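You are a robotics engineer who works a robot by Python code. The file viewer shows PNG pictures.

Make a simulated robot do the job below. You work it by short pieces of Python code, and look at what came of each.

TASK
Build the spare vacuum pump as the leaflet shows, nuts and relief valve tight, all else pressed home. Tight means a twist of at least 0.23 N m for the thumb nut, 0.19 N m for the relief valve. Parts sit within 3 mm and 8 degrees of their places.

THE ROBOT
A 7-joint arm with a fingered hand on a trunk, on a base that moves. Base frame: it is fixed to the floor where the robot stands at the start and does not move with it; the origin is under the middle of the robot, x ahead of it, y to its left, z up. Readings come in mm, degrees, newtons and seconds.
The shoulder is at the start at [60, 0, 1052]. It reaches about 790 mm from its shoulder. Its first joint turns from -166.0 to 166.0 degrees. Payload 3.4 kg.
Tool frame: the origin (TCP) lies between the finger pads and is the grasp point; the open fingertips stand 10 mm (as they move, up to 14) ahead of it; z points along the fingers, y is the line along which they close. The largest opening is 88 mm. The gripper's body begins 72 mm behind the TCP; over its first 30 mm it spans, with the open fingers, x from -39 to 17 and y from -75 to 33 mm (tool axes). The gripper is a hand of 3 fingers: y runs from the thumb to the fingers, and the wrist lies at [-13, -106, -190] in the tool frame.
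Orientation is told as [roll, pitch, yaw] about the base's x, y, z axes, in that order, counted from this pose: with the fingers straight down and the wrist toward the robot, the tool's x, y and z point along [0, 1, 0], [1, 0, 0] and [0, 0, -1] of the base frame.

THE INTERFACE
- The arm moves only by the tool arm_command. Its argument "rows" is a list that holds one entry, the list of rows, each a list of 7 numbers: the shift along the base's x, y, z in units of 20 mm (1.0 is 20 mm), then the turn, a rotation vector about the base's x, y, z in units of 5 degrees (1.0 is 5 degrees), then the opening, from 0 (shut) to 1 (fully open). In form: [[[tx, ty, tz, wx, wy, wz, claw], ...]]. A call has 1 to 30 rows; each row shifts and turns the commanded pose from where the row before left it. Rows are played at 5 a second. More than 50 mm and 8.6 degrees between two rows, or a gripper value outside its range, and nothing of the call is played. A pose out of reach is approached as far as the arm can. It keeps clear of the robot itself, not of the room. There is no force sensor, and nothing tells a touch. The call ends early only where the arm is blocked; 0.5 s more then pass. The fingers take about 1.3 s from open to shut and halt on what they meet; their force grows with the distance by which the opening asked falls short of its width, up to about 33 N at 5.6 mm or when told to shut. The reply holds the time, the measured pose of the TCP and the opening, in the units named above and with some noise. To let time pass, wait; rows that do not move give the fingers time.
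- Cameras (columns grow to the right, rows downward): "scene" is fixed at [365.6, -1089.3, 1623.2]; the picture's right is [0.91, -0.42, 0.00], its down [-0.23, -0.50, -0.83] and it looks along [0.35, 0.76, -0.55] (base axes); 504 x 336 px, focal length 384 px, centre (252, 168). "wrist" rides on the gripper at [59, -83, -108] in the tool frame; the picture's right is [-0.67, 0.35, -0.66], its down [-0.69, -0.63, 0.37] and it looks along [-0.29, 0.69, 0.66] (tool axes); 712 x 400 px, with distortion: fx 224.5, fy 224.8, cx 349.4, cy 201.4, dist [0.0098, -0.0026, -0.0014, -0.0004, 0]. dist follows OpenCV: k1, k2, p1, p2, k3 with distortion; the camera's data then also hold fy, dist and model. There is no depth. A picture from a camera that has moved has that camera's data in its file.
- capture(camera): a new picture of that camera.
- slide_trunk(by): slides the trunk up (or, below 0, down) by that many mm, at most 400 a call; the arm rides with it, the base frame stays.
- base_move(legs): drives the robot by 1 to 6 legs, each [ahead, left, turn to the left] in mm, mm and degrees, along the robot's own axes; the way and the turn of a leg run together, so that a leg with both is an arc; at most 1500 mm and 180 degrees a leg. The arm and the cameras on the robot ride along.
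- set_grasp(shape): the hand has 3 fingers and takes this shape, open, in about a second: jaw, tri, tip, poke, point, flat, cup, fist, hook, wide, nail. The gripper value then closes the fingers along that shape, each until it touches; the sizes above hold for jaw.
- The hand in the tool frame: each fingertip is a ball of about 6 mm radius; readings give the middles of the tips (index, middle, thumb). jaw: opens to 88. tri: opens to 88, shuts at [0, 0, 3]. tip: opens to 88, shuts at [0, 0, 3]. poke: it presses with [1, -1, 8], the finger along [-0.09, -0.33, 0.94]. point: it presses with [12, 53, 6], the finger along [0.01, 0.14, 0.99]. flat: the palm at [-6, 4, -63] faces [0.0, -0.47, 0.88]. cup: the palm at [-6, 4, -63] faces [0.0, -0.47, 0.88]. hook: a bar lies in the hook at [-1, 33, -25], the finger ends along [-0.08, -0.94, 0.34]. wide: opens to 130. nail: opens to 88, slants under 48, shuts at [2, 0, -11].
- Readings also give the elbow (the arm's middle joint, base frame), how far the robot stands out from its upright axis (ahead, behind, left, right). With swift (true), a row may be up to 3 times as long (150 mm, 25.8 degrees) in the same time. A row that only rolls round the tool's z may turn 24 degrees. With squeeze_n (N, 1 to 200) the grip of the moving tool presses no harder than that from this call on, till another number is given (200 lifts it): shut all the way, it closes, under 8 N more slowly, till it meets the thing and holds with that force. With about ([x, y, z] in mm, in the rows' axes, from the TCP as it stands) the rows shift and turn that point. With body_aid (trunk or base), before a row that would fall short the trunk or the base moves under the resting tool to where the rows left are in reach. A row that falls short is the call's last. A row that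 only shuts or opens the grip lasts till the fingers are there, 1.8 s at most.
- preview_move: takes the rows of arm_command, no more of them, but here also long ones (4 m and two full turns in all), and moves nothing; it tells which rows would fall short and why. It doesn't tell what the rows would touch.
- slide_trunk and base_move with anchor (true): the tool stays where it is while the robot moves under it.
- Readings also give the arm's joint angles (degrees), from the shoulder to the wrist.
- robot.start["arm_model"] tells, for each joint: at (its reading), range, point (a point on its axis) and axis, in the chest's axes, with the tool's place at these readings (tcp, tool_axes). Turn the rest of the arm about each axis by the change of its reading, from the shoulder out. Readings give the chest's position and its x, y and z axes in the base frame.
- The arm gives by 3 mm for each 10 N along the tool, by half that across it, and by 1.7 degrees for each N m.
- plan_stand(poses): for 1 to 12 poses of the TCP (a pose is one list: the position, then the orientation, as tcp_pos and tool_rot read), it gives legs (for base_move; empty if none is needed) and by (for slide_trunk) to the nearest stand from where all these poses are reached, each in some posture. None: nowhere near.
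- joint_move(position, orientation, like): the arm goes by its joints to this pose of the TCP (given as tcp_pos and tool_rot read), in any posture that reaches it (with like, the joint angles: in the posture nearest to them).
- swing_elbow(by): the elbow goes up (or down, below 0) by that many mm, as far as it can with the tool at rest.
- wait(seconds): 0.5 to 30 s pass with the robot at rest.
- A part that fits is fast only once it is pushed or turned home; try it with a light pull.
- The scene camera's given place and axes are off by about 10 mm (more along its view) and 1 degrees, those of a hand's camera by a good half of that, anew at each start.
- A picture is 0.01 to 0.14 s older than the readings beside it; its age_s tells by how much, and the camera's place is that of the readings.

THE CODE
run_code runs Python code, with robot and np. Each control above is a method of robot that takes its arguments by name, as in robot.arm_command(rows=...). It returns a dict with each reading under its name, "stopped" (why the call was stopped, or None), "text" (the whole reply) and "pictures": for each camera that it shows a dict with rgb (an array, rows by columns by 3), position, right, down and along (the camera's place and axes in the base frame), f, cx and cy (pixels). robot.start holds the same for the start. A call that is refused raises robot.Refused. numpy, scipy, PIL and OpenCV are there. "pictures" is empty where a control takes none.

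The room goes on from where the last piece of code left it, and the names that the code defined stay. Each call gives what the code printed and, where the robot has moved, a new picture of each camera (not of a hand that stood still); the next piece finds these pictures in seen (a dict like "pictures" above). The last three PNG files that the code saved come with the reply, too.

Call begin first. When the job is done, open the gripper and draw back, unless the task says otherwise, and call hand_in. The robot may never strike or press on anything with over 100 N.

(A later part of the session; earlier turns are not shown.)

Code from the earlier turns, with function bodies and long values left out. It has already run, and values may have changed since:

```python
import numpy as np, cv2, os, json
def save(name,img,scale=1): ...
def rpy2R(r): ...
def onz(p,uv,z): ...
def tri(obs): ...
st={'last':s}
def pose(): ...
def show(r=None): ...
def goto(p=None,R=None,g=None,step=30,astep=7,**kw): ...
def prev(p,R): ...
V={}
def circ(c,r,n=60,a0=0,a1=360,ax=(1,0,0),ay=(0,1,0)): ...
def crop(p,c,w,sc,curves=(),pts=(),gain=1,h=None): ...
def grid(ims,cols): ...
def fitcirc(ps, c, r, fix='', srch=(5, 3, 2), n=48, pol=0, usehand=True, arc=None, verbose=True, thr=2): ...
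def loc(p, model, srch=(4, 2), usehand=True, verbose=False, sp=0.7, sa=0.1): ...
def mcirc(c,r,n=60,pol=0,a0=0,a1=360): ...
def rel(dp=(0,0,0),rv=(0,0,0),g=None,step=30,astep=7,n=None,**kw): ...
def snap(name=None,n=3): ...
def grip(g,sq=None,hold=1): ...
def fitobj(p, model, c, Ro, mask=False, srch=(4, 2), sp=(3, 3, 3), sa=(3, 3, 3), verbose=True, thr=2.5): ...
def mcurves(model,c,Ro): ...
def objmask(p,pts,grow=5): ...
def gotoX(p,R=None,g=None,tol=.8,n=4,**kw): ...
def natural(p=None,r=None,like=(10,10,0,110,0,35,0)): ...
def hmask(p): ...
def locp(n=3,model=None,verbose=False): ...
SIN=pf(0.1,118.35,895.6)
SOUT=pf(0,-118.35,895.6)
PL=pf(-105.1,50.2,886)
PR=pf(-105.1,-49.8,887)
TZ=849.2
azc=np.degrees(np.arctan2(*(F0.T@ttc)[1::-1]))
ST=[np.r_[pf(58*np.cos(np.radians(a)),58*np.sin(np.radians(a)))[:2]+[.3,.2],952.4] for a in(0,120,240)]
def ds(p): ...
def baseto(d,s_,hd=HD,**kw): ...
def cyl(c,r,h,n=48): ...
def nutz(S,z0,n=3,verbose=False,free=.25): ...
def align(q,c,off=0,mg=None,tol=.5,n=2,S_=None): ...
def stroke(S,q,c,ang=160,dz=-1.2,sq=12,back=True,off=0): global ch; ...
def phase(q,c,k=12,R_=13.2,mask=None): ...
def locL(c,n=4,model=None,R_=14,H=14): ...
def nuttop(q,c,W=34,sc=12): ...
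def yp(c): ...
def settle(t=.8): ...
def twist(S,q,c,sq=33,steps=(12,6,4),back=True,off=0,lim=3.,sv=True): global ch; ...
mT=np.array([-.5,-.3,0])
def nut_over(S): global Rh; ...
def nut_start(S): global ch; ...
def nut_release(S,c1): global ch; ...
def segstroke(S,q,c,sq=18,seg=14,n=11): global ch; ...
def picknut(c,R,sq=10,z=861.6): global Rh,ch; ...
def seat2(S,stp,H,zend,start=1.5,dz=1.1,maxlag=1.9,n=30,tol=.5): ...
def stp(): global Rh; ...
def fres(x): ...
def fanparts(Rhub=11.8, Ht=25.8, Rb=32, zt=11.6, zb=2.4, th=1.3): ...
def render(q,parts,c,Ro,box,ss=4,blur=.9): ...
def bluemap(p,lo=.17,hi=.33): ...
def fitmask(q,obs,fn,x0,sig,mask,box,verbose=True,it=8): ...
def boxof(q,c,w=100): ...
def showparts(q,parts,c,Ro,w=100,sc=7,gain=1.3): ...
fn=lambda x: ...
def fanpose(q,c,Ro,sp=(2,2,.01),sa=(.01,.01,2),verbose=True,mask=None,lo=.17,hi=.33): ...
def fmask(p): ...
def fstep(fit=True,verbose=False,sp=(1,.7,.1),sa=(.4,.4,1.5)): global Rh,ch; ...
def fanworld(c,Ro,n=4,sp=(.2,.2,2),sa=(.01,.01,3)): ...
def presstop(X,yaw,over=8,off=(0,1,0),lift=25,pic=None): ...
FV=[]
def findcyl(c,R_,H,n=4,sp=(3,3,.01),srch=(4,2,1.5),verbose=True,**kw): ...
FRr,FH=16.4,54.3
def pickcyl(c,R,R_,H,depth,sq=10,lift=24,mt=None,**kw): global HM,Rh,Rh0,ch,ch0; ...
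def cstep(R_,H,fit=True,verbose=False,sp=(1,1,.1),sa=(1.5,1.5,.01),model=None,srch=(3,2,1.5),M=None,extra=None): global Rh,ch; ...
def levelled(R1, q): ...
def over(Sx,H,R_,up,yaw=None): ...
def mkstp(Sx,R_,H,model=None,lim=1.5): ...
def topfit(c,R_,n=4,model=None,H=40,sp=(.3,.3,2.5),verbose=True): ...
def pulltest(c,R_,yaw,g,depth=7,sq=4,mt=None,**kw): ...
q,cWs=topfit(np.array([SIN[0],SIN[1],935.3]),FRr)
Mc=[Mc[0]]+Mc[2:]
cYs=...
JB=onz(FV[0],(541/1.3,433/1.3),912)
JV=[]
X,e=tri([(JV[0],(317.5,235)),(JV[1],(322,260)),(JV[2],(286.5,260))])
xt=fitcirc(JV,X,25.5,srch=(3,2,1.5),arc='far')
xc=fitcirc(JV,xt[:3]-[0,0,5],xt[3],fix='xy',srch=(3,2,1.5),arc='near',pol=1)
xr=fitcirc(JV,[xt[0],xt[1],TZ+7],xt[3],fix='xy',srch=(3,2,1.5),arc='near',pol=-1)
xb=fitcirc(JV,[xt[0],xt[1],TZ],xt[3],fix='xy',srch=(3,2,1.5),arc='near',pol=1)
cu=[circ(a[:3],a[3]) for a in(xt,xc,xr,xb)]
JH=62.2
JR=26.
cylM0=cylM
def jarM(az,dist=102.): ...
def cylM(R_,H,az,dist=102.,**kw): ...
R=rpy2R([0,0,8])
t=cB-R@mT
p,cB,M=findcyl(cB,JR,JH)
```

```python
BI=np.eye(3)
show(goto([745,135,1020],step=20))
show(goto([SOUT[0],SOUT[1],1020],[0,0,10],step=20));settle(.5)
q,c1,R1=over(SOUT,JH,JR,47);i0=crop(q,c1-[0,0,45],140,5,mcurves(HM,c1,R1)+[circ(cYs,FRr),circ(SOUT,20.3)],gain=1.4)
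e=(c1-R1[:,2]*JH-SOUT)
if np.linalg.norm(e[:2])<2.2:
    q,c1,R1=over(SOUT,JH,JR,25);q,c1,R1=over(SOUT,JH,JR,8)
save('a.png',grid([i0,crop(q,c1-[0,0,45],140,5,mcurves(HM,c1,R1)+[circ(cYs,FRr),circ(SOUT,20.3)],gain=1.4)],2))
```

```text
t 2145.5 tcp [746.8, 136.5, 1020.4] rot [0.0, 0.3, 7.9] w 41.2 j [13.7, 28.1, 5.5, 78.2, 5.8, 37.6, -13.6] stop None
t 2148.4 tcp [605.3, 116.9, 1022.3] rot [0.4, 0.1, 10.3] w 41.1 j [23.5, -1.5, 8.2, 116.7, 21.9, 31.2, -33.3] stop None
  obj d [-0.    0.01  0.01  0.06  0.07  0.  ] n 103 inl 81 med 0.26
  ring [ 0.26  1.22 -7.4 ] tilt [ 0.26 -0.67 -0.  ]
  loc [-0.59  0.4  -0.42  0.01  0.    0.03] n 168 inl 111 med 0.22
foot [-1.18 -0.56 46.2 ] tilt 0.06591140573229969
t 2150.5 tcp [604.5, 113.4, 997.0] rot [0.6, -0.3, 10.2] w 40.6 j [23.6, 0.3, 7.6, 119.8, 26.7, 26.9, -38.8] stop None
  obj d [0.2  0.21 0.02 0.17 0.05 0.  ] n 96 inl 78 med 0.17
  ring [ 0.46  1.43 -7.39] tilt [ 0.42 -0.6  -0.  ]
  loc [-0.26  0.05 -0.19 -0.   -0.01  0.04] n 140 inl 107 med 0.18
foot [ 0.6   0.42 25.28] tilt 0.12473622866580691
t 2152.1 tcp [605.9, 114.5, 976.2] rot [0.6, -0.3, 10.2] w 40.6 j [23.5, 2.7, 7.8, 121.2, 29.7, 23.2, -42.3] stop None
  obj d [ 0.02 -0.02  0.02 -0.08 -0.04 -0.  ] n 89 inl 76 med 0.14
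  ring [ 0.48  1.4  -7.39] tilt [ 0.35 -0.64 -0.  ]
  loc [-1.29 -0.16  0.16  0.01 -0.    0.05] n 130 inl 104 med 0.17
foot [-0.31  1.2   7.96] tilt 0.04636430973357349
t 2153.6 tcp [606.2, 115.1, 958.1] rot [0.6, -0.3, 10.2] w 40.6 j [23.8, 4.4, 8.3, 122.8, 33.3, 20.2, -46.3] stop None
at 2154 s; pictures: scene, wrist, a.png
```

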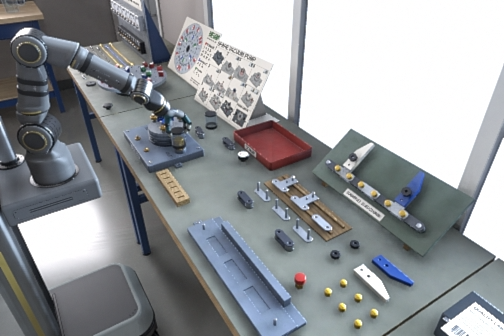

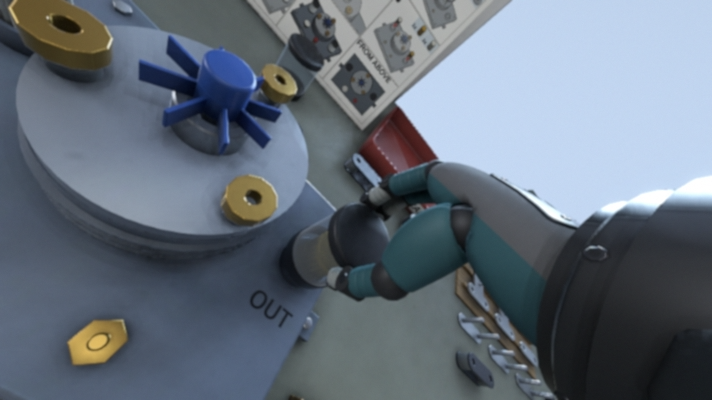

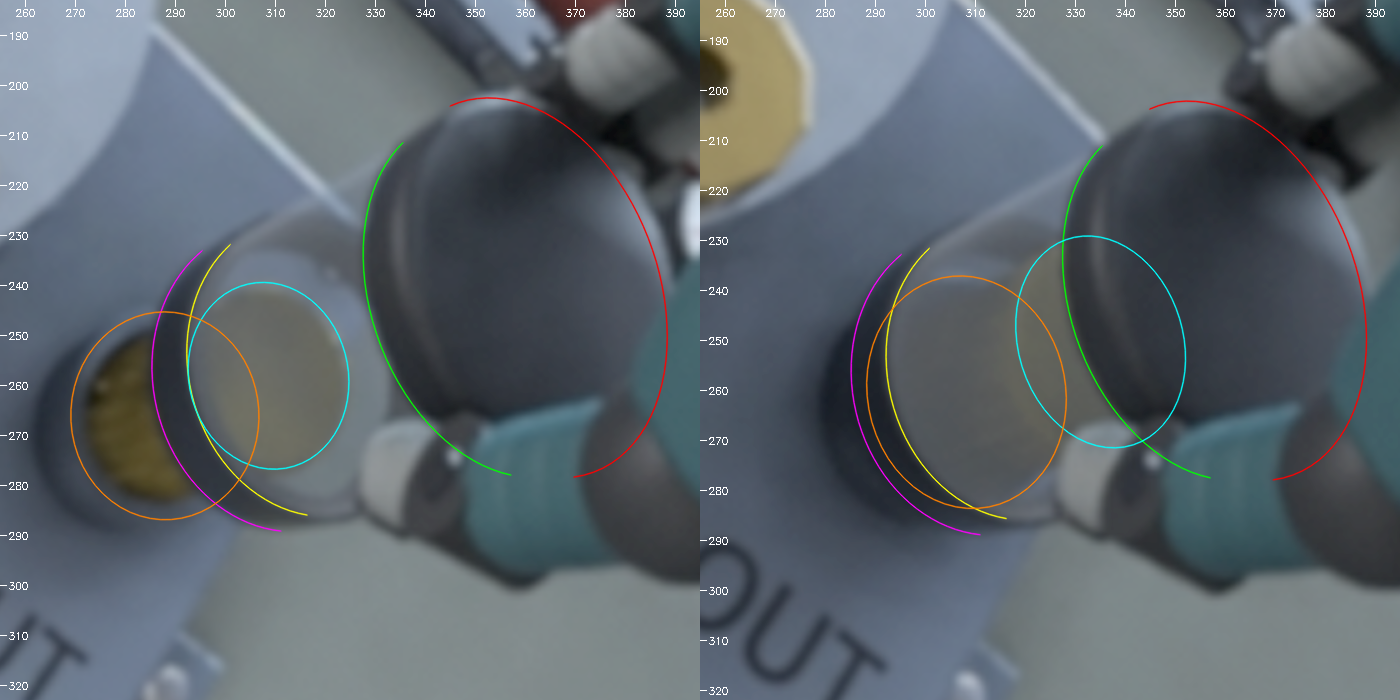

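```python
HM=jarM(azc)[:3]
rel([0,-.7,-3],step=2);settle(.5)
ok,q,c1,R1=seat2(SOUT,mkstp(SOUT,JR,JH,lim=-99),JH,941,maxlag=2.6,tol=.55);show();print(c1,st['last']['fingertips'])
save('a.png',crop(q,c1-[0,0,35],130,5.5,mcurves(HM,c1,R1)+[circ([SOUT[0],SOUT[1],881.3],26)],gain=1.5))
```

```text
e -1.03 -0.40 up 4.38 lag 0.0 [ 0.47  1.36 -7.41]
  e -0.10 0.39 up 4.17 lag 0.0 [ 0.47  1.38 -7.41]
  e 0.47 -0.46 up 2.53 lag 0.0 [ 0.48  1.37 -7.41]
  e 0.19 -0.02 up 1.18 lag 0.0 [ 0.46  1.35 -7.41]
  e -0.26 0.36 up 0.82 lag 0.7 [ 0.46  1.34 -7.41]
  e 0.27 0.36 up -0.68 lag 0.2 [ 0.45  1.33 -7.41]
  e -0.05 -0.30 up -1.77 lag 0.2 [ 0.54  1.32 -7.41]
  e 0.32 -0.14 up -3.02 lag 0.0 [ 0.53  1.29 -7.41]
  e 0.85 0.47 up -4.37 lag 0.3 [ 0.57  0.97 -7.41]
  e 0.22 0.03 up -6.42 lag 0.0 [ 0.67  1.04 -7.41]
  e 0.14 -0.07 up -8.02 lag 0.1 [ 0.75  1.   -7.41]
  e 0.21 0.20 up -9.95 lag 0.0 [ 0.78  1.02 -7.41]
  e 0.52 0.28 up -11.24 lag 0.4 [ 1.11  1.08 -7.41]
  e 0.43 0.15 up -13.48 lag 0.0 [ 1.14  1.2  -7.41]
  e 0.32 0.19 up -14.57 lag 0.6 [ 0.74  1.31 -7.41]
  e 0.85 -0.29 up -15.30 lag 1.4 [ 0.42  2.08 -7.42]
  e 1.00 -0.39 up -15.56 lag 2.6 [ 0.5   2.76 -7.42]
  e 1.16 -0.45 up -15.87 lag 3.5 [ 0.45  3.04 -7.42]
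resist
t 2167.5 tcp [604.6, 113.2, 935.2] rot [0.5, -0.6, 10.1] w 41.1 j [26.0, 7.5, 10.3, 124.6, 41.4, 16.0, -55.5] stop None
[607.6  114.03 941.93] [[8.0, 28.1, 3.3], [-7.9, 26.9, 3.3], [0.0, -26.6, 2.9]]
at 2168 s; pictures: scene, wrist, a.png
```

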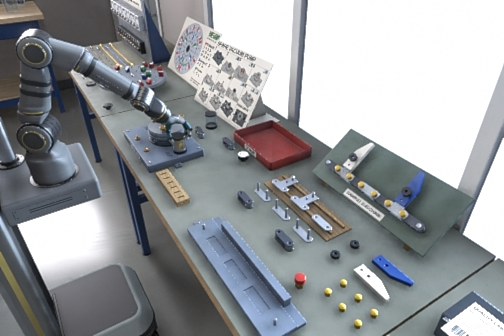

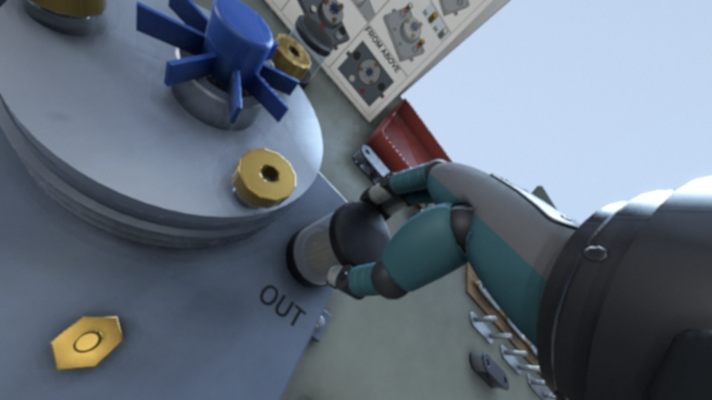

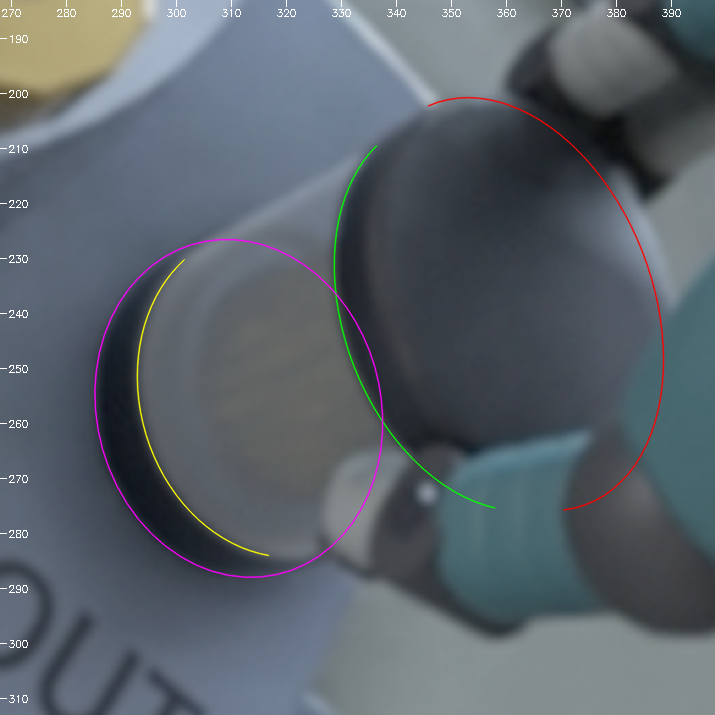

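```python
def jarfit(c,n=4,sp=(.3,.3,2.5)):
    p=snap(n=n);q=loc(p,Mc,usehand=objmask(p,cyl(c,JR,JH,16),3),sp=.45,sa=.05)
    v=q['position']-c;M=jarM(np.degrees(np.arctan2(v[1],v[0])),np.linalg.norm(v[:2]))
    c,_=fitobj(q,M,c,np.eye(3),mask=hmask(p),srch=(4,2,1.5),sp=sp,sa=(.01,.01,.01),thr=1.5,verbose=False);print('   jar top',c);return q,c,M
def jarhome(Sx,yaw):
    c0=np.array([Sx[0],Sx[1],943.3])
    grip(.8,hold=1);rel([0,0,28],step=5);settle(.5);q0,c,M=jarfit(c0);ims=[crop(q0,c-[0,0,30],120,5,mcurves(M,c,np.eye(3)),gain=1.5)]
    grip(0,12,hold=3);presstop(c0+[0,0,1.],yaw,over=10,lift=8);grip(.8,sq=12,hold=2);settle(.5)
    R=rpy2R([0,0,yaw]);gotoX(c0-[0,0,7]-R@np.array([0,-.3,0]),R,step=4,n=2);settle(.5);q,c,M=jarfit(c0)
    grip(0,4,hold=2);settle(.5);q,ca,M=jarfit(c0);z=pose()[0][2]
    rel([0,0,3],step=1);r=settle(.6);q,cb,M=jarfit(ca);print('pull: tcp rose %.1f of 3, part rose %.2f'%(r['tcp_pos'][2]-z,cb[2]-ca[2]));ims.append(crop(q,c-[0,0,30],120,5,mcurves(M,ca,np.eye(3)),gain=1.5))
    rel([0,0,-3],step=1.5);grip(.8,sq=12,hold=1);rel([0,0,30],step=6);settle(.5);q,c,M=jarfit(c0);ims.append(crop(q,c-[0,0,30],120,5,mcurves(M,c,np.eye(3)),gain=1.5))
    save('a.png',grid(ims,3));return c
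cJO=jarhome(SOUT,10)
```

```text
grip 69.9 [[8.0, 40.9, 3.1], [-8.0, 41.0, 3.2], [-0.2, -42.5, 2.5]] [603.8, 113.4, 930.7]
   jar top [606.3  114.6  943.69]
grip 0.4 [[8.1, 1.0, 2.7], [-7.9, 0.4, 1.4], [0.5, -1.9, 1.2]] [603.0, 113.6, 959.7]
press 957.1(4.3) 957.9(7.1) 957.8(9.0) 957.8(11.0) [606.8, 115.2, 957.8] [[7.3, 0.0, 2.4], [-8.8, -1.5, 1.9], [0.1, -0.8, 1.5]]
grip 69.1 [[6.9, 41.0, 3.1], [-6.9, 40.7, 3.2], [0.1, -42.1, 1.8]] [605.8, 113.0, 965.8]
   jar top [606.58 114.42 943.05]
grip 43.9 [[8.5, 27.4, 3.8], [-7.7, 29.4, 2.6], [0.3, -29.1, 3.1]] [606.8, 115.6, 935.1]
   jar top [606.46 114.41 943.11]
   jar top [606.51 114.39 943.03]
pull: tcp rose 1.6 of 3, part rose -0.08
grip 72.5 [[8.2, 42.0, 3.8], [-7.3, 40.8, 3.2], [0.2, -42.2, 3.3]] [606.5, 115.9, 936.1]
   jar top [606.35 114.49 943.25]
at 2198 s; pictures: scene, wrist, a.png
```

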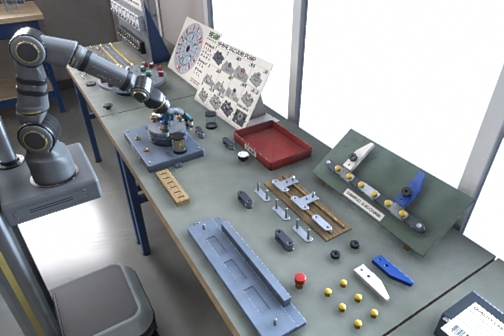

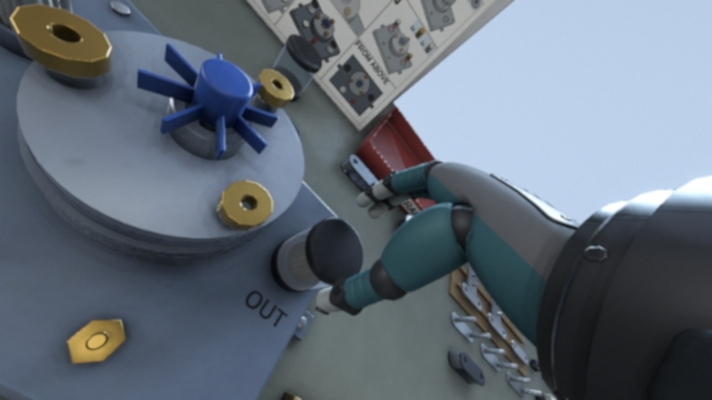

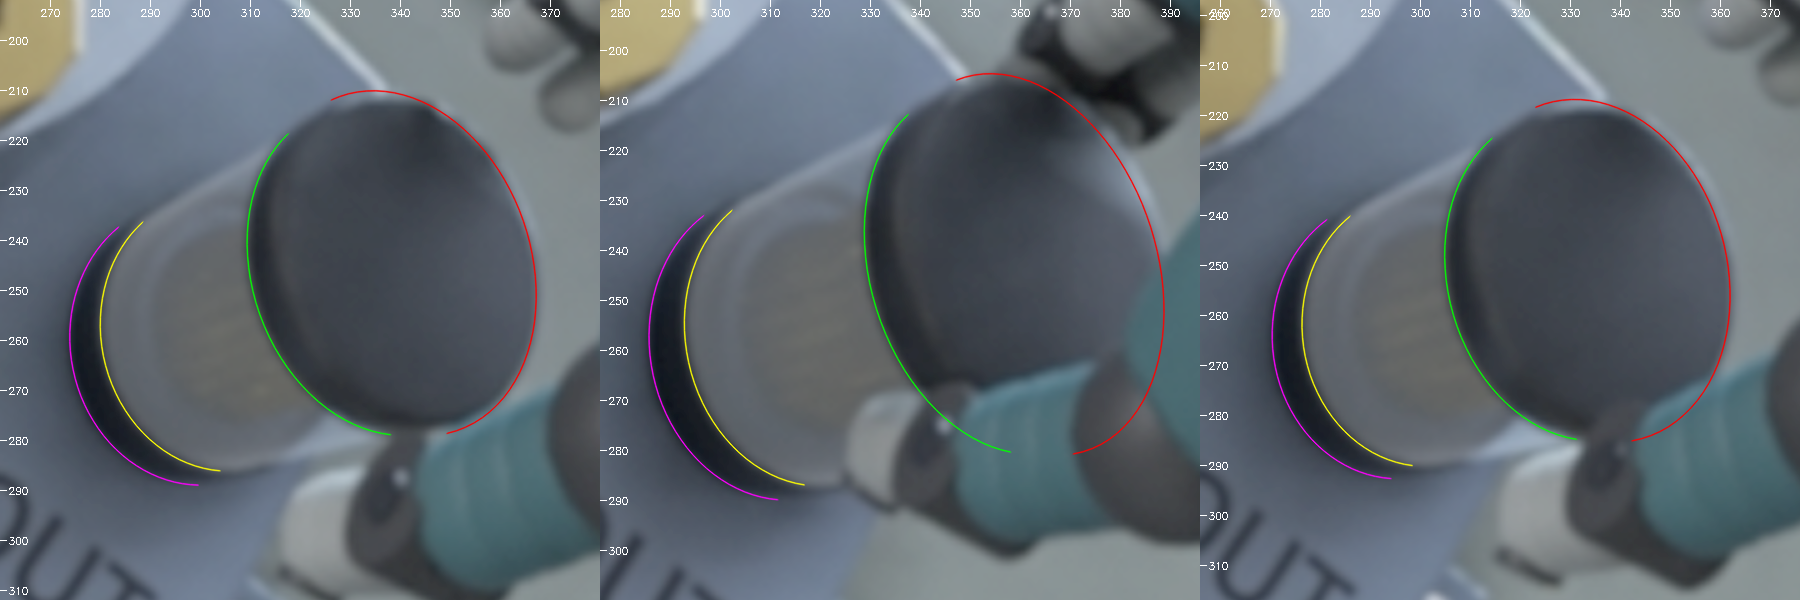

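```python
show(rel([0,0,60],step=20))
show(goto([700,140,1030],[0,0,10],step=25))
baseto(-295,370)
cA=np.array([791.7,302.2,911.4]);R=rpy2R([0,0,12])
natural([785,300,1000],[0,0,12]);grip(.8)
t=cA-R@mT;t[2]=936;show(gotoX(t,R,step=15,n=2));settle(.5)
p,cA,M=findcyl(cA,JR,JH);print(cA)
p,cA,M=findcyl(cA,JR,JH);print(cA)
save('b.png',crop(p,cA-[0,0,25],120,6,mcurves(M,cA,np.eye(3)),gain=1.4))
```

```text
t 2199.5 tcp [605.0, 115.5, 1026.8] rot [-0.3, 0.1, 10.0] w 72.5 j [21.5, -2.1, 6.4, 116.5, 20.5, 31.5, -32.0] stop None
t 2200.8 tcp [700.4, 140.4, 1028.4] rot [0.1, -0.1, 10.2] w 72.5 j [15.7, 17.4, 6.7, 92.5, 10.0, 34.3, -19.0] stop None
base [122.8, 193.9, 7.4] d,s [-293.73  373.64] t 2202.1 stop None chest 1050.6
t 2203.4 tcp [785.1, 299.0, 1000.6] rot [0.0, 0.0, 12.0] w 72.5 j [2.0, 40.9, 3.3, 62.0, 1.2, 40.4, -5.5] stop None
grip 72.5 [[7.0, 40.8, 3.8], [-7.3, 40.8, 3.2], [0.2, -42.2, 3.3]] [786.0, 299.8, 999.2]
t 2207.3 tcp [791.0, 303.1, 936.5] rot [0.0, -0.1, 12.0] w 72.5 j [1.9, 46.0, 3.4, 65.5, 1.2, 31.6, -5.8] stop None
  obj d [-0.76  0.55  0.    0.   -0.    0.  ] n 146 inl 132 med 0.13
[790.94 302.75 911.4 ]
  obj d [-0.01 -0.    0.    0.   -0.    0.  ] n 146 inl 132 med 0.13
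[790.94 302.75 911.4 ]
at 2208 s; pictures: scene, wrist, b.png
```

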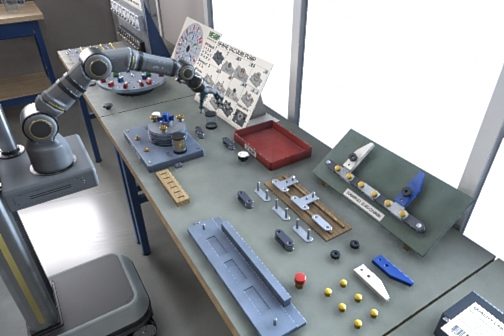

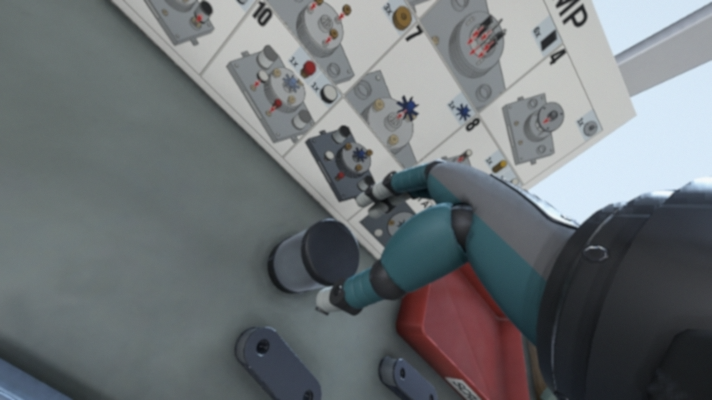

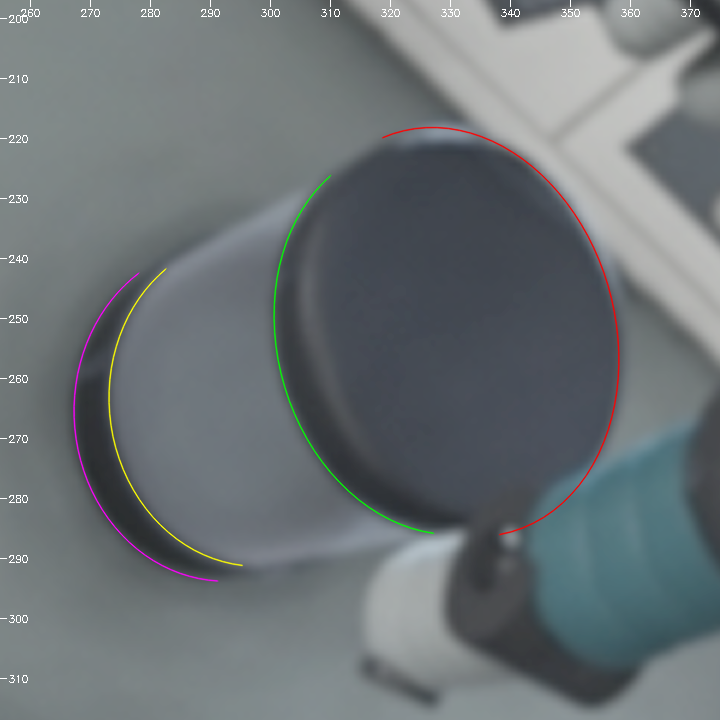

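```python
pickcyl(cA,R,JR,JH,7,sq=12)
show(goto([780,305,1030],step=20))
show(goto([660,370,1030],[0,0,33],step=25))
show(goto([SIN[0],SIN[1],1020],[0,0,33],step=20));settle(.5)
q,c1,R1=over(SIN,JH,JR,48)
save('b.png',grid([crop(q,c1-[0,0,45],140,5,mcurves(HM,c1,R1)+[circ(cWs,FRr),circ(SIN,20.3)],gain=1.4),crop(q,(290,260),280,2.5,[m[0] for m in Mc])],2))
```

```text
in tool [-1.81  0.82 -4.47]
in tool [-1.25 -0.81 -5.57]
in tool [ 0.06  0.05 -6.68]
  obj d [0.04 0.05 0.01 0.06 0.02 0.  ] n 118 inl 105 med 0.2
  ring [ 0.1   0.1  -6.68] tilt [0.06 0.02 0.  ]
grip 45.1 [[6.5, 25.3, 2.8], [-7.3, 24.3, 2.5], [0.2, -32.0, 3.0]] [791.8, 301.8, 904.3]
grip 39.5 [[7.0, 24.5, 4.0], [-6.6, 23.7, 2.9], [0.2, -32.0, 3.0]] [791.9, 301.8, 904.5]
[[6.8, 24.2, 2.4], [-6.9, 23.0, 3.9], [0.2, -32.0, 3.0]] 40.0
  obj d [ 0.19 -2.25  0.14  0.77  1.5   0.  ] n 107 inl 78 med 0.31
  ring [ 0.25 -2.2  -6.55] tilt [0.77 1.5  0.  ]
t 2220.7 tcp [779.8, 304.5, 1031.5] rot [-0.1, -0.1, 12.0] w 39.4 j [1.2, 38.6, 2.9, 60.1, 0.9, 44.3, -4.6] stop None
t 2222.4 tcp [659.1, 368.7, 1029.5] rot [0.3, -0.3, 32.9] w 40.0 j [7.2, 16.4, 16.4, 94.2, 11.7, 35.0, -25.8] stop None
t 2223.9 tcp [575.2, 348.7, 1019.7] rot [-0.1, 0.1, 33.3] w 40.0 j [11.1, -1.6, 17.9, 117.0, 23.3, 31.2, -35.4] stop None
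  obj d [-0.2   0.13 -0.    0.1   0.14  0.  ] n 107 inl 97 med 0.21
  ring [ 0.91 -2.03 -6.55] tilt [0.97 0.21 0.01]
  loc [-0.32 -0.52 -0.62  0.    0.03 -0.04] n 51 inl 31 med 0.3
foot [ 0.68 -0.15 48.41] tilt 0.2999421757283767
t 2226.0 tcp [579.3, 350.7, 1000.4] rot [-0.2, -0.7, 33.3] w 39.9 j [10.8, 0.3, 17.8, 119.1, 25.7, 26.8, -38.7] stop None
at 2226 s; pictures: scene, wrist, a.png, b.png
```

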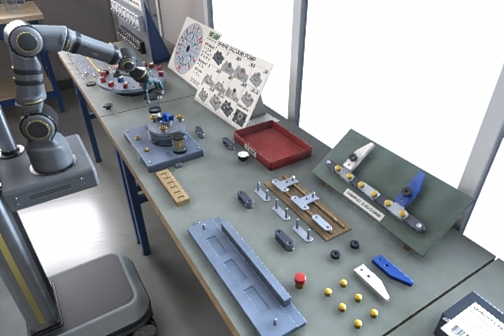

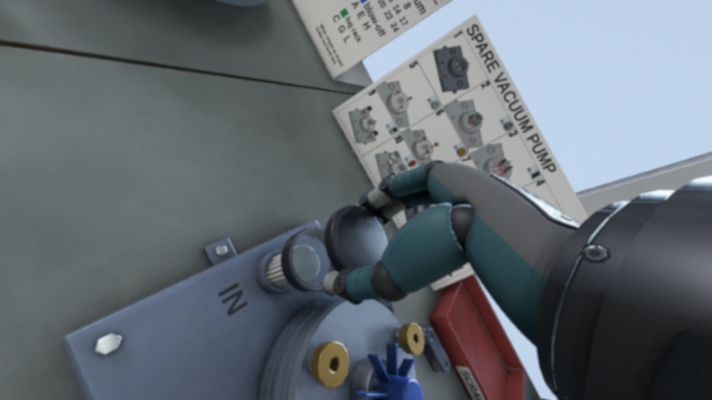

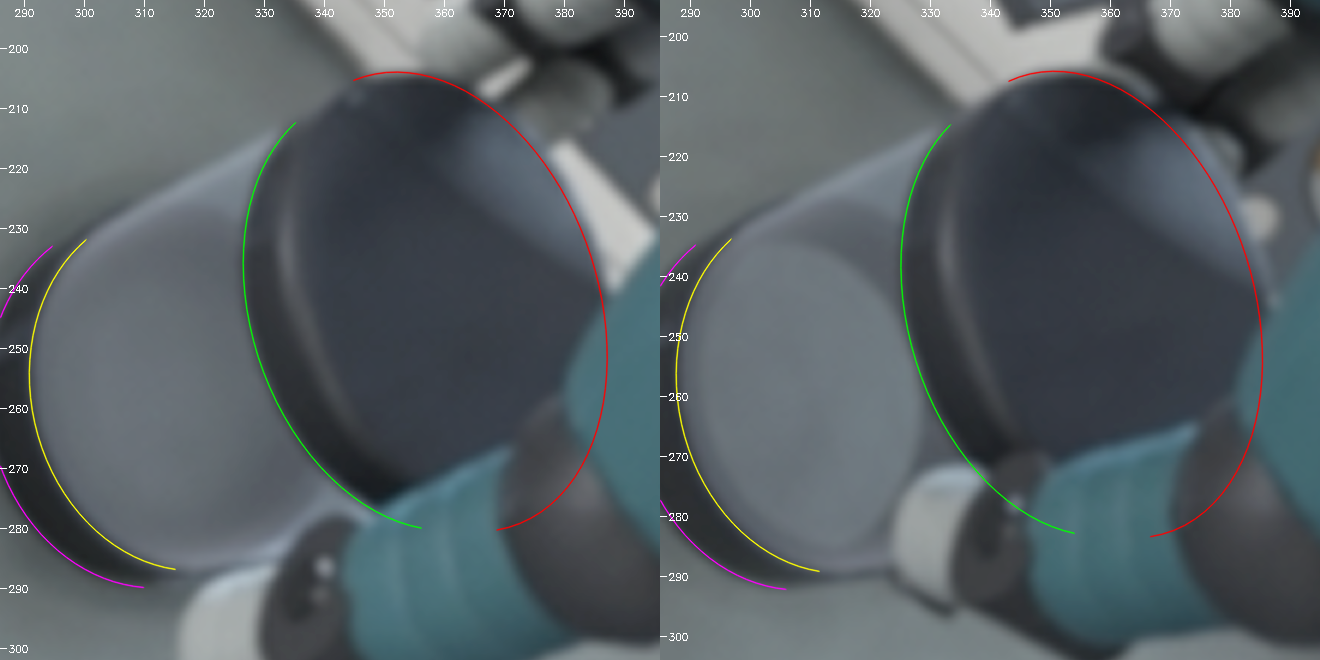

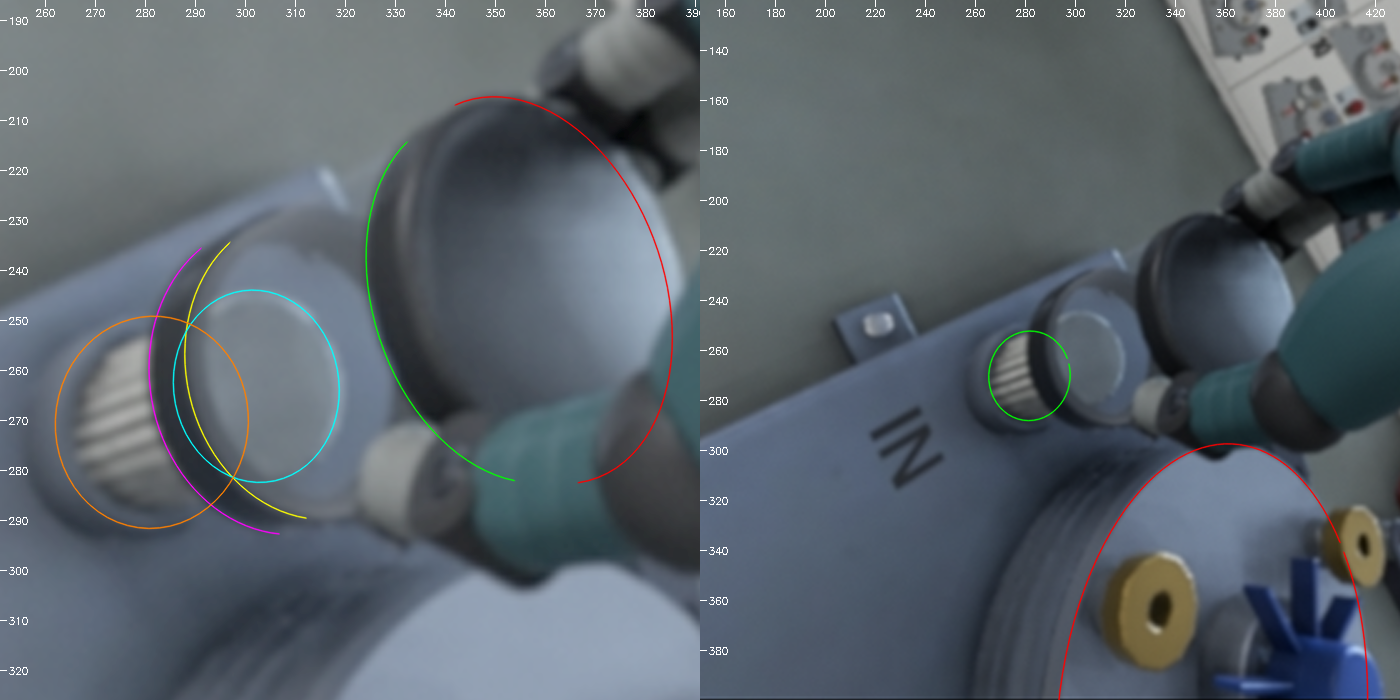

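```python
Mc_a=Mc;Mc=Mc_a+[mcirc([s[0],s[1],958.9],3.7,14,1) for s in (ST[1],ST[0])]
q,c1,R1=over(SIN,JH,JR,25);HM=jarM(azc)[:3];q,c1,R1=over(SIN,JH,JR,7)
ok,q,c1,R1=seat2(SIN,mkstp(SIN,JR,JH,lim=-99),JH,941,maxlag=2.4,tol=.55);show();print(c1,st['last']['fingertips'])
save('a.png',crop(q,c1-[0,0,35],130,5.5,mcurves(HM,c1,R1)+[circ([SIN[0],SIN[1],881.3],26)],gain=1.5))
```

```text
obj d [-0.35  0.1   0.    0.29 -0.68 -0.  ] n 106 inl 86 med 0.23
  ring [ 0.56 -1.92 -6.54] tilt [ 1.28 -0.47  0.02]
  loc [ 0.51 -0.21  0.1  -0.01 -0.01  0.01] n 52 inl 32 med 0.42
foot [ 0.51 -0.33 24.97] tilt 0.8174005659751453
t 2228.0 tcp [576.7, 350.8, 975.9] rot [-0.3, -1.4, 33.2] w 39.8 j [10.8, 2.2, 18.0, 122.0, 30.0, 21.8, -43.8] stop None
  obj d [ 0.47 -0.05  0.   -0.34 -0.01 -0.  ] n 68 inl 65 med 0.09
  ring [ 1.01 -1.93 -6.54] tilt [ 0.93 -0.77  0.02]
  loc [-0.37 -0.07 -1.07  0.02  0.05 -0.01] n 55 inl 38 med 0.32
foot [0.65 0.34 7.23] tilt 0.25309476054138336
t 2229.4 tcp [578.9, 349.8, 959.9] rot [0.8, -1.2, 33.2] w 39.8 j [11.6, 4.7, 18.4, 122.9, 35.0, 19.7, -49.3] stop None
  e 0.63 0.31 up 7.23 lag 0.0 [ 1.03 -1.93 -6.54]
  e -1.16 -0.02 up 6.37 lag 0.0 [ 1.05 -1.91 -6.55]
  e 0.12 0.34 up 5.23 lag 0.0 [ 1.04 -1.93 -6.54]
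  e -0.26 1.08 up 3.83 lag 0.0 [ 1.04 -1.92 -6.54]
  e -0.04 -0.54 up 2.93 lag 0.0 [ 1.04 -1.95 -6.54]
  e 0.09 -0.34 up 1.71 lag 0.0 [ 1.05 -1.94 -6.54]
  e 1.20 -0.34 up -0.16 lag 0.0 [ 1.05 -1.95 -6.54]
  e -0.93 0.14 up 1.37 lag 0.0 [ 1.05 -1.93 -6.54]
  e -0.36 0.46 up 1.04 lag 0.0 [ 1.05 -1.96 -6.54]
  e -0.02 -0.78 up 0.50 lag 0.0 [ 1.05 -1.95 -6.54]
  e -0.29 -0.41 up 0.25 lag 0.0 [ 1.07 -1.93 -6.54]
  e -0.35 0.08 up 0.16 lag 1.0 [ 1.08 -1.93 -6.54]
  e 0.15 -0.78 up -1.57 lag 0.2 [ 1.08 -1.98 -6.55]
  e 1.71 -0.07 up -2.78 lag 0.1 [ 1.18 -2.01 -6.55]
  e 1.44 -0.56 up -3.68 lag 0.8 [ 1.34 -2.06 -6.55]
  e 1.79 -0.59 up -5.88 lag 0.1 [ 1.47 -2.03 -6.55]
  e 1.08 -0.39 up -6.48 lag 1.2 [ 1.57 -2.02 -6.55]
  e 1.32 -0.63 up -9.24 lag 0.0 [ 1.37 -1.47 -6.55]
  e 1.09 -0.55 up -10.11 lag 0.8 [ 1.49 -1.58 -6.54]
  e 1.71 -0.70 up -12.60 lag 0.0 [ 1.79 -1.57 -6.54]
  e 1.59 -0.55 up -13.01 lag 1.2 [ 1.92 -1.47 -6.54]
  e 2.17 -0.74 up -13.90 lag 1.8 [ 1.85 -1.37 -6.54]
  e 2.18 -0.53 up -14.20 lag 2.9 [ 1.55 -1.15 -6.55]
resist
t 2245.9 tcp [576.6, 351.2, 938.0] rot [0.7, -1.5, 33.2] w 39.9 j [12.9, 7.3, 20.3, 124.9, 41.0, 15.3, -56.0] stop None
[574.24 351.93 943.42] [[7.0, 24.4, 3.4], [-8.3, 22.9, 2.3], [1.2, -30.6, 3.1]]
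at 2246 s; pictures: scene, wrist, a.png
```

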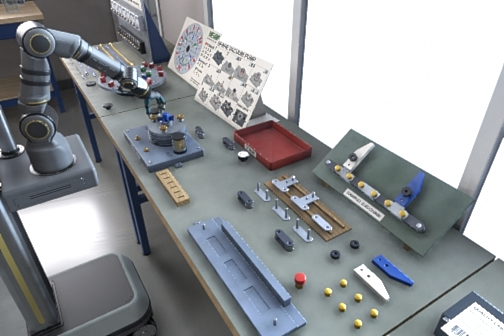

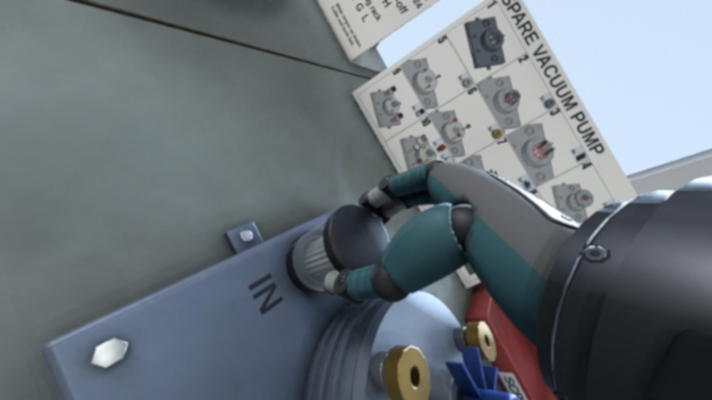

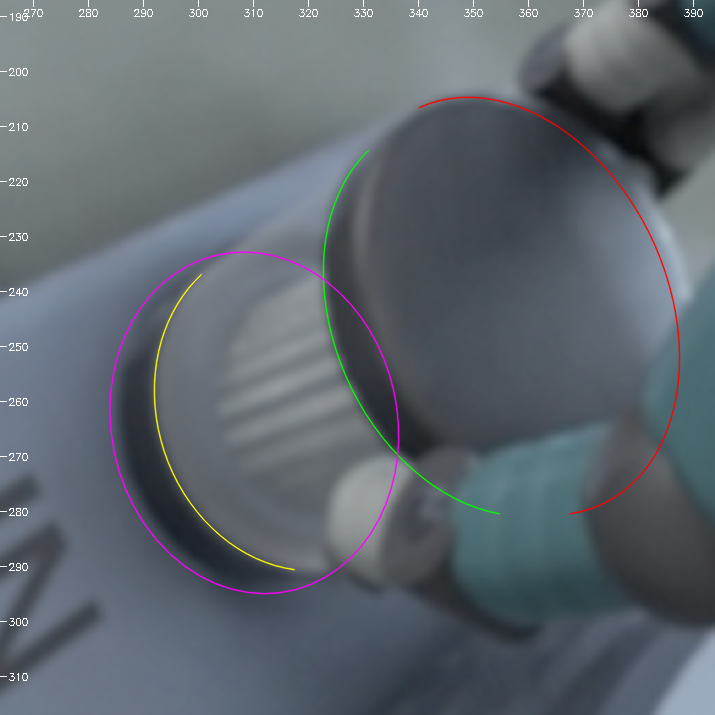

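```python
Mc=Mc_a
cJI=jarhome(SIN,12)
```

```text
grip 70.8 [[7.1, 41.5, 4.1], [-8.2, 40.9, 3.0], [0.0, -41.8, 2.8]] [575.5, 352.0, 934.9]
   jar top [576.37 349.35 944.12]
grip 0.1 [[7.7, 0.1, 3.1], [-8.9, -1.1, 2.4], [-0.5, -1.2, 1.1]] [575.4, 352.3, 963.0]
press 958.4(5.6) 958.3(7.5) 958.2(9.4) [576.4, 349.8, 958.2] [[7.2, 1.5, 3.3], [-7.6, -0.5, 1.6], [0.9, -1.2, 1.6]]
grip 70.9 [[7.0, 40.4, 2.9], [-6.8, 40.8, 3.2], [-0.8, -43.0, 3.1]] [576.6, 348.0, 965.5]
   jar top [576.13 348.57 945.25]
grip 44.2 [[9.1, 26.9, 2.7], [-7.8, 27.2, 3.2], [-0.1, -30.5, 3.3]] [576.5, 348.5, 936.9]
   jar top [576.13 348.66 945.39]
   jar top [576.67 348.61 945.4 ]
pull: tcp rose 0.9 of 3, part rose 0.00
grip 72.7 [[6.9, 41.5, 4.1], [-7.1, 41.1, 3.4], [-0.4, -41.8, 2.6]] [575.3, 349.0, 936.4]
   jar top [576.42 349.16 943.74]
at 2277 s; pictures: scene, wrist, a.png
```

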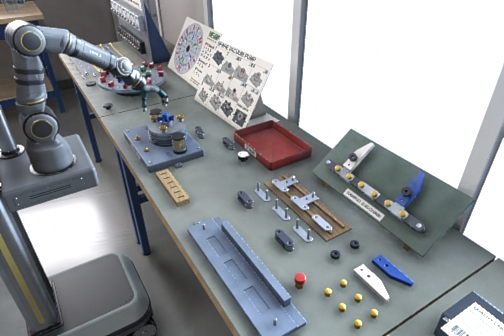

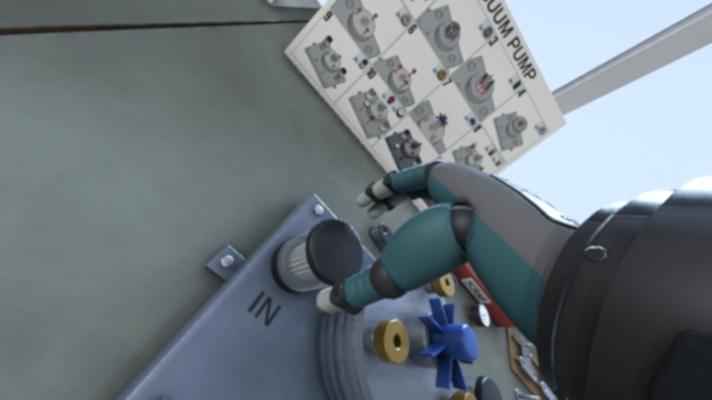

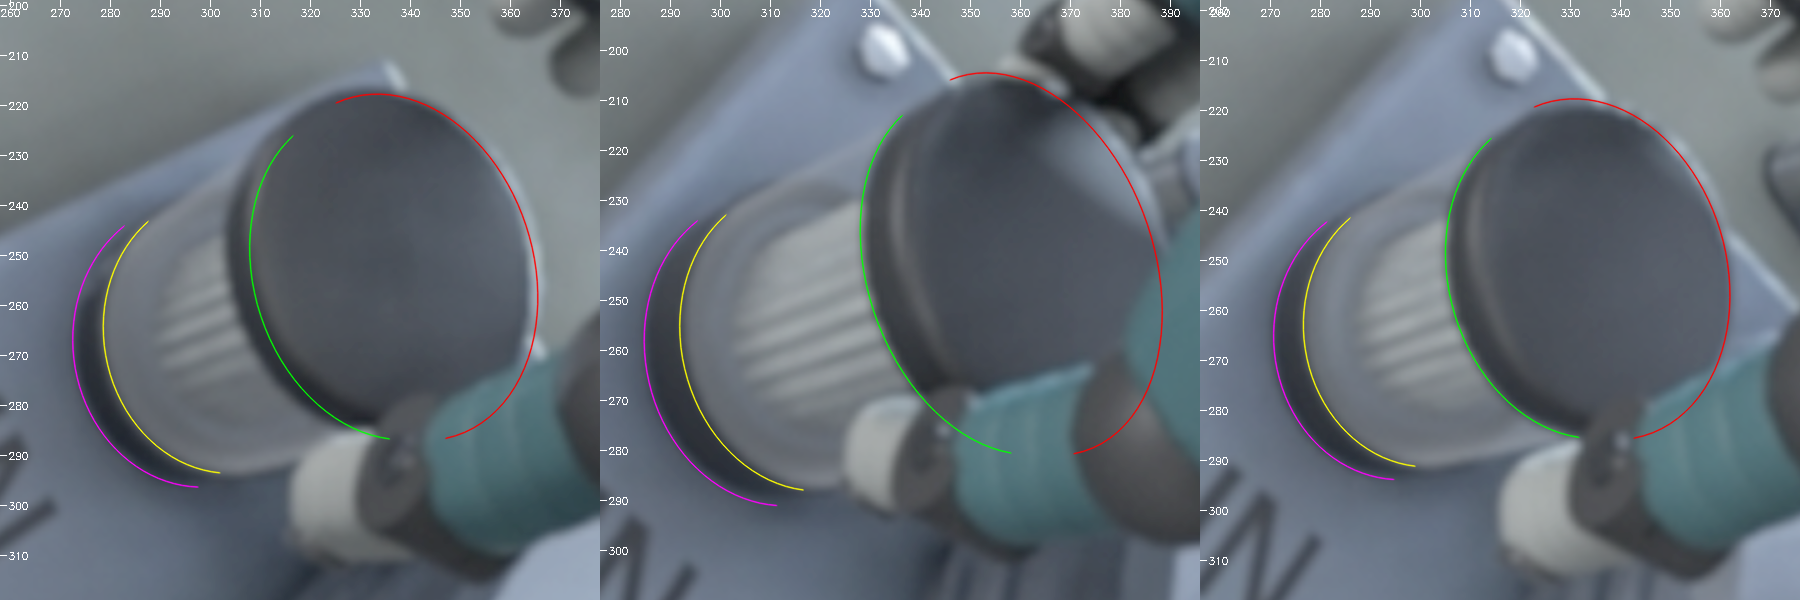

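```python
show(rel([0,0,70],step=20));grip(.6)
print(PL,PR)
baseto(-345,330)
PV=[]
for P_,r_ in [([490,235,950],[0,0,15]),([500,215,960],[0,0,70]),([510,150,955],[0,0,10]),([470,215,945],[0,-25,20])]:
    t=prev(P_,r_);print(t[:60])
    if 'every row' not in t:continue
    if not PV:show(goto([P_[0],P_[1]+40,1035],r_,step=30))
    show(goto(P_,r_,step=20));settle();PV.append(locp(n=5,model=Mc,verbose=True))
save('a.png',grid([crop(q,np.array([a[0],a[1],889.]),56,8,gain=1.3) for a in (PL,PR) for q in PV],len(PV)))
```

```text
t 2278.6 tcp [576.9, 350.3, 1035.9] rot [0.1, -0.5, 11.8] w 72.9 j [-2.4, -4.5, 11.0, 117.2, -9.4, 30.4, 15.7] stop None
grip 53.3 [[7.4, 31.8, 3.7], [-7.6, 31.6, 2.8], [-0.2, -31.9, 2.5]] [577.0, 348.5, 1036.4]
[480.28 268.15 886.  ] [493.24 168.99 887.  ]
base [73.4, 143.0, 7.3] d,s [-349.32  329.57] t 2281.3 stop None chest 1050.5
every row is in reach
fingertips at the last pose, as now be
t 2282.3 tcp [490.7, 276.1, 1034.6] rot [-0.1, 0.1, 15.2] w 53.6 j [-4.1, -13.9, 6.1, 126.4, -0.4, 30.5, 2.9] stop None
t 2283.8 tcp [490.2, 234.9, 950.8] rot [-0.1, 0.2, 14.8] w 53.6 j [-7.2, -7.4, -4.4, 137.5, 9.6, 13.4, -13.4] stop None
  loc [-0.42  0.23 -1.1   0.02  0.07 -0.01] n 110 inl 81 med 0.24
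every row is in reach
fingertips at the last pose, as now be
t 2286.7 tcp [498.3, 213.0, 960.7] rot [0.3, -0.5, 69.8] w 53.6 j [-15.3, 9.5, -31.6, 117.8, 51.2, 58.2, -108.0] stop None
  loc [ 0.07  0.77 -0.64  0.01  0.04  0.02] n 126 inl 89 med 0.21
every row is in reach
fingertips at the last pose, as now be
t 2289.9 tcp [511.7, 151.1, 954.0] rot [0.2, 0.4, 10.2] w 53.3 j [-12.7, -4.7, -26.1, 133.3, 27.2, 17.5, -40.4] stop None
  loc [-0.26 -0.41 -0.3  -0.    0.04  0.01] n 155 inl 113 med 0.22
would fall short: row 2, 3, 4 (row 2: joint 4 at its end (1
at 2291 s; pictures: scene, wrist, a.png
```

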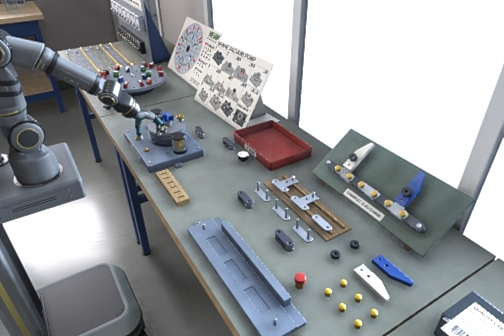

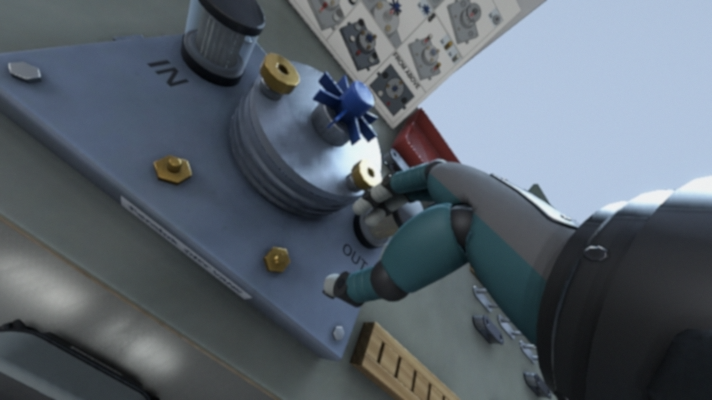

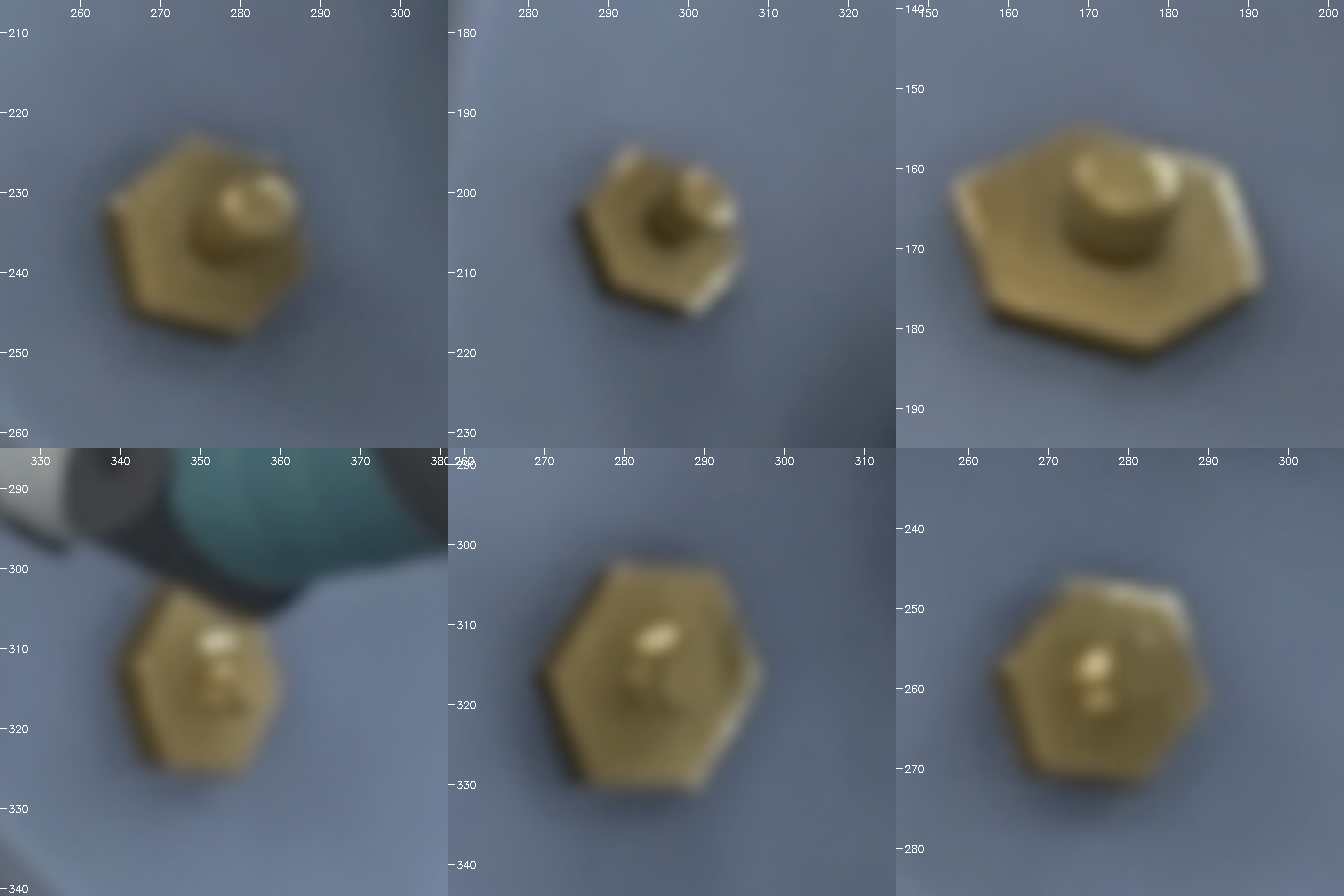

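```python
print(tri(list(zip(PV,[(282.3,231.5),(302,200.5),(174.5,161)]))))
print(tri(list(zip(PV[1:],[(288.3,316.8),(281.8,258.5)]))))
ims=[]
for a,z in((PL,896.5),(PR,895.)):
    ims+=[crop(q,np.array([a[0],a[1],889.]),56,8,[circ([a[0],a[1],z],3.7),circ([a[0],a[1],886],4),circ([a[0],a[1],886],11)],gain=1.3) for q in PV]
save('a.png',grid(ims,3))
show(goto([520,120,1030],[0,0,10],step=25))
baseto(-300,170)
G=np.array([811,4.4,875.4]);GV=[]
natural([790,0,980],[0,0,8])
for P_,r_ in [(G+[-5,-5,35],[0,0,8]),(G+[-12,-10,35],[0,0,60]),(G+[-35,-75,45],[-5,-32,25])]:
    t=prev(P_,r_);print(t)
    if 'every row' not in t:continue
    show(goto(P_,r_,step=20));settle();GV.append(snap(n=5))
save('b.png',grid([crop(q,G-[0,0,10],80,8,gain=1.4) for q in GV],3))
```

```text
(array([480.13, 268.5 , 896.7 ]), [0.2, 0.2, 0.1])
(array([492.28, 168.52, 894.64]), [0.2, 0.2])
t 2292.1 tcp [517.4, 119.9, 1030.6] rot [-0.1, -0.1, 9.9] w 53.3 j [-7.2, -10.8, -24.7, 123.6, 14.9, 32.3, -31.4] stop None
base [146.3, -6.0, 7.0] d,s [-296.35  172.38] t 2293.6 stop None chest 1051.2
t 2295.6 tcp [790.2, 1.1, 979.8] rot [-0.2, 0.2, 8.1] w 53.3 j [13.7, 35.8, 4.6, 74.1, 7.3, 34.2, -16.3] stop None
every row is in reach
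fingertips at the last pose, as now bent (base frame): [[837.0, 10.0, 907.0], [838.0, -4.0, 908.0], [773.0, -6.0, 907.0]]
t 2296.8 tcp [806.5, -4.1, 910.6] rot [0.3, -0.1, 7.8] w 53.3 j [14.5, 44.6, 5.6, 73.2, 8.1, 26.1, -18.1] stop None
every row is in reach
fingertips at the last pose, as now bent (base frame): [[808.0, 28.0, 907.0], [820.0, 21.0, 908.0], [781.0, -32.0, 908.0]]
t 2299.8 tcp [799.5, -3.9, 911.9] rot [0.0, 0.0, 59.9] w 53.3 j [28.3, 67.0, 30.8, 37.8, 7.2, 65.3, -73.3] stop None
every row is in reach
fingertips at the last pose, as now bent (base frame): [[799.0, -51.0, 932.0], [804.0, -64.0, 934.0], [751.0, -81.0, 899.0]]
t 2302.5 tcp [775.4, -70.3, 919.9] rot [-4.9, -31.9, 25.1] w 53.3 j [78.6, 70.8, 71.1, 99.4, 26.3, -1.1, -103.4] stop None
at 2303 s; pictures: scene, wrist, a.png, b.png
```

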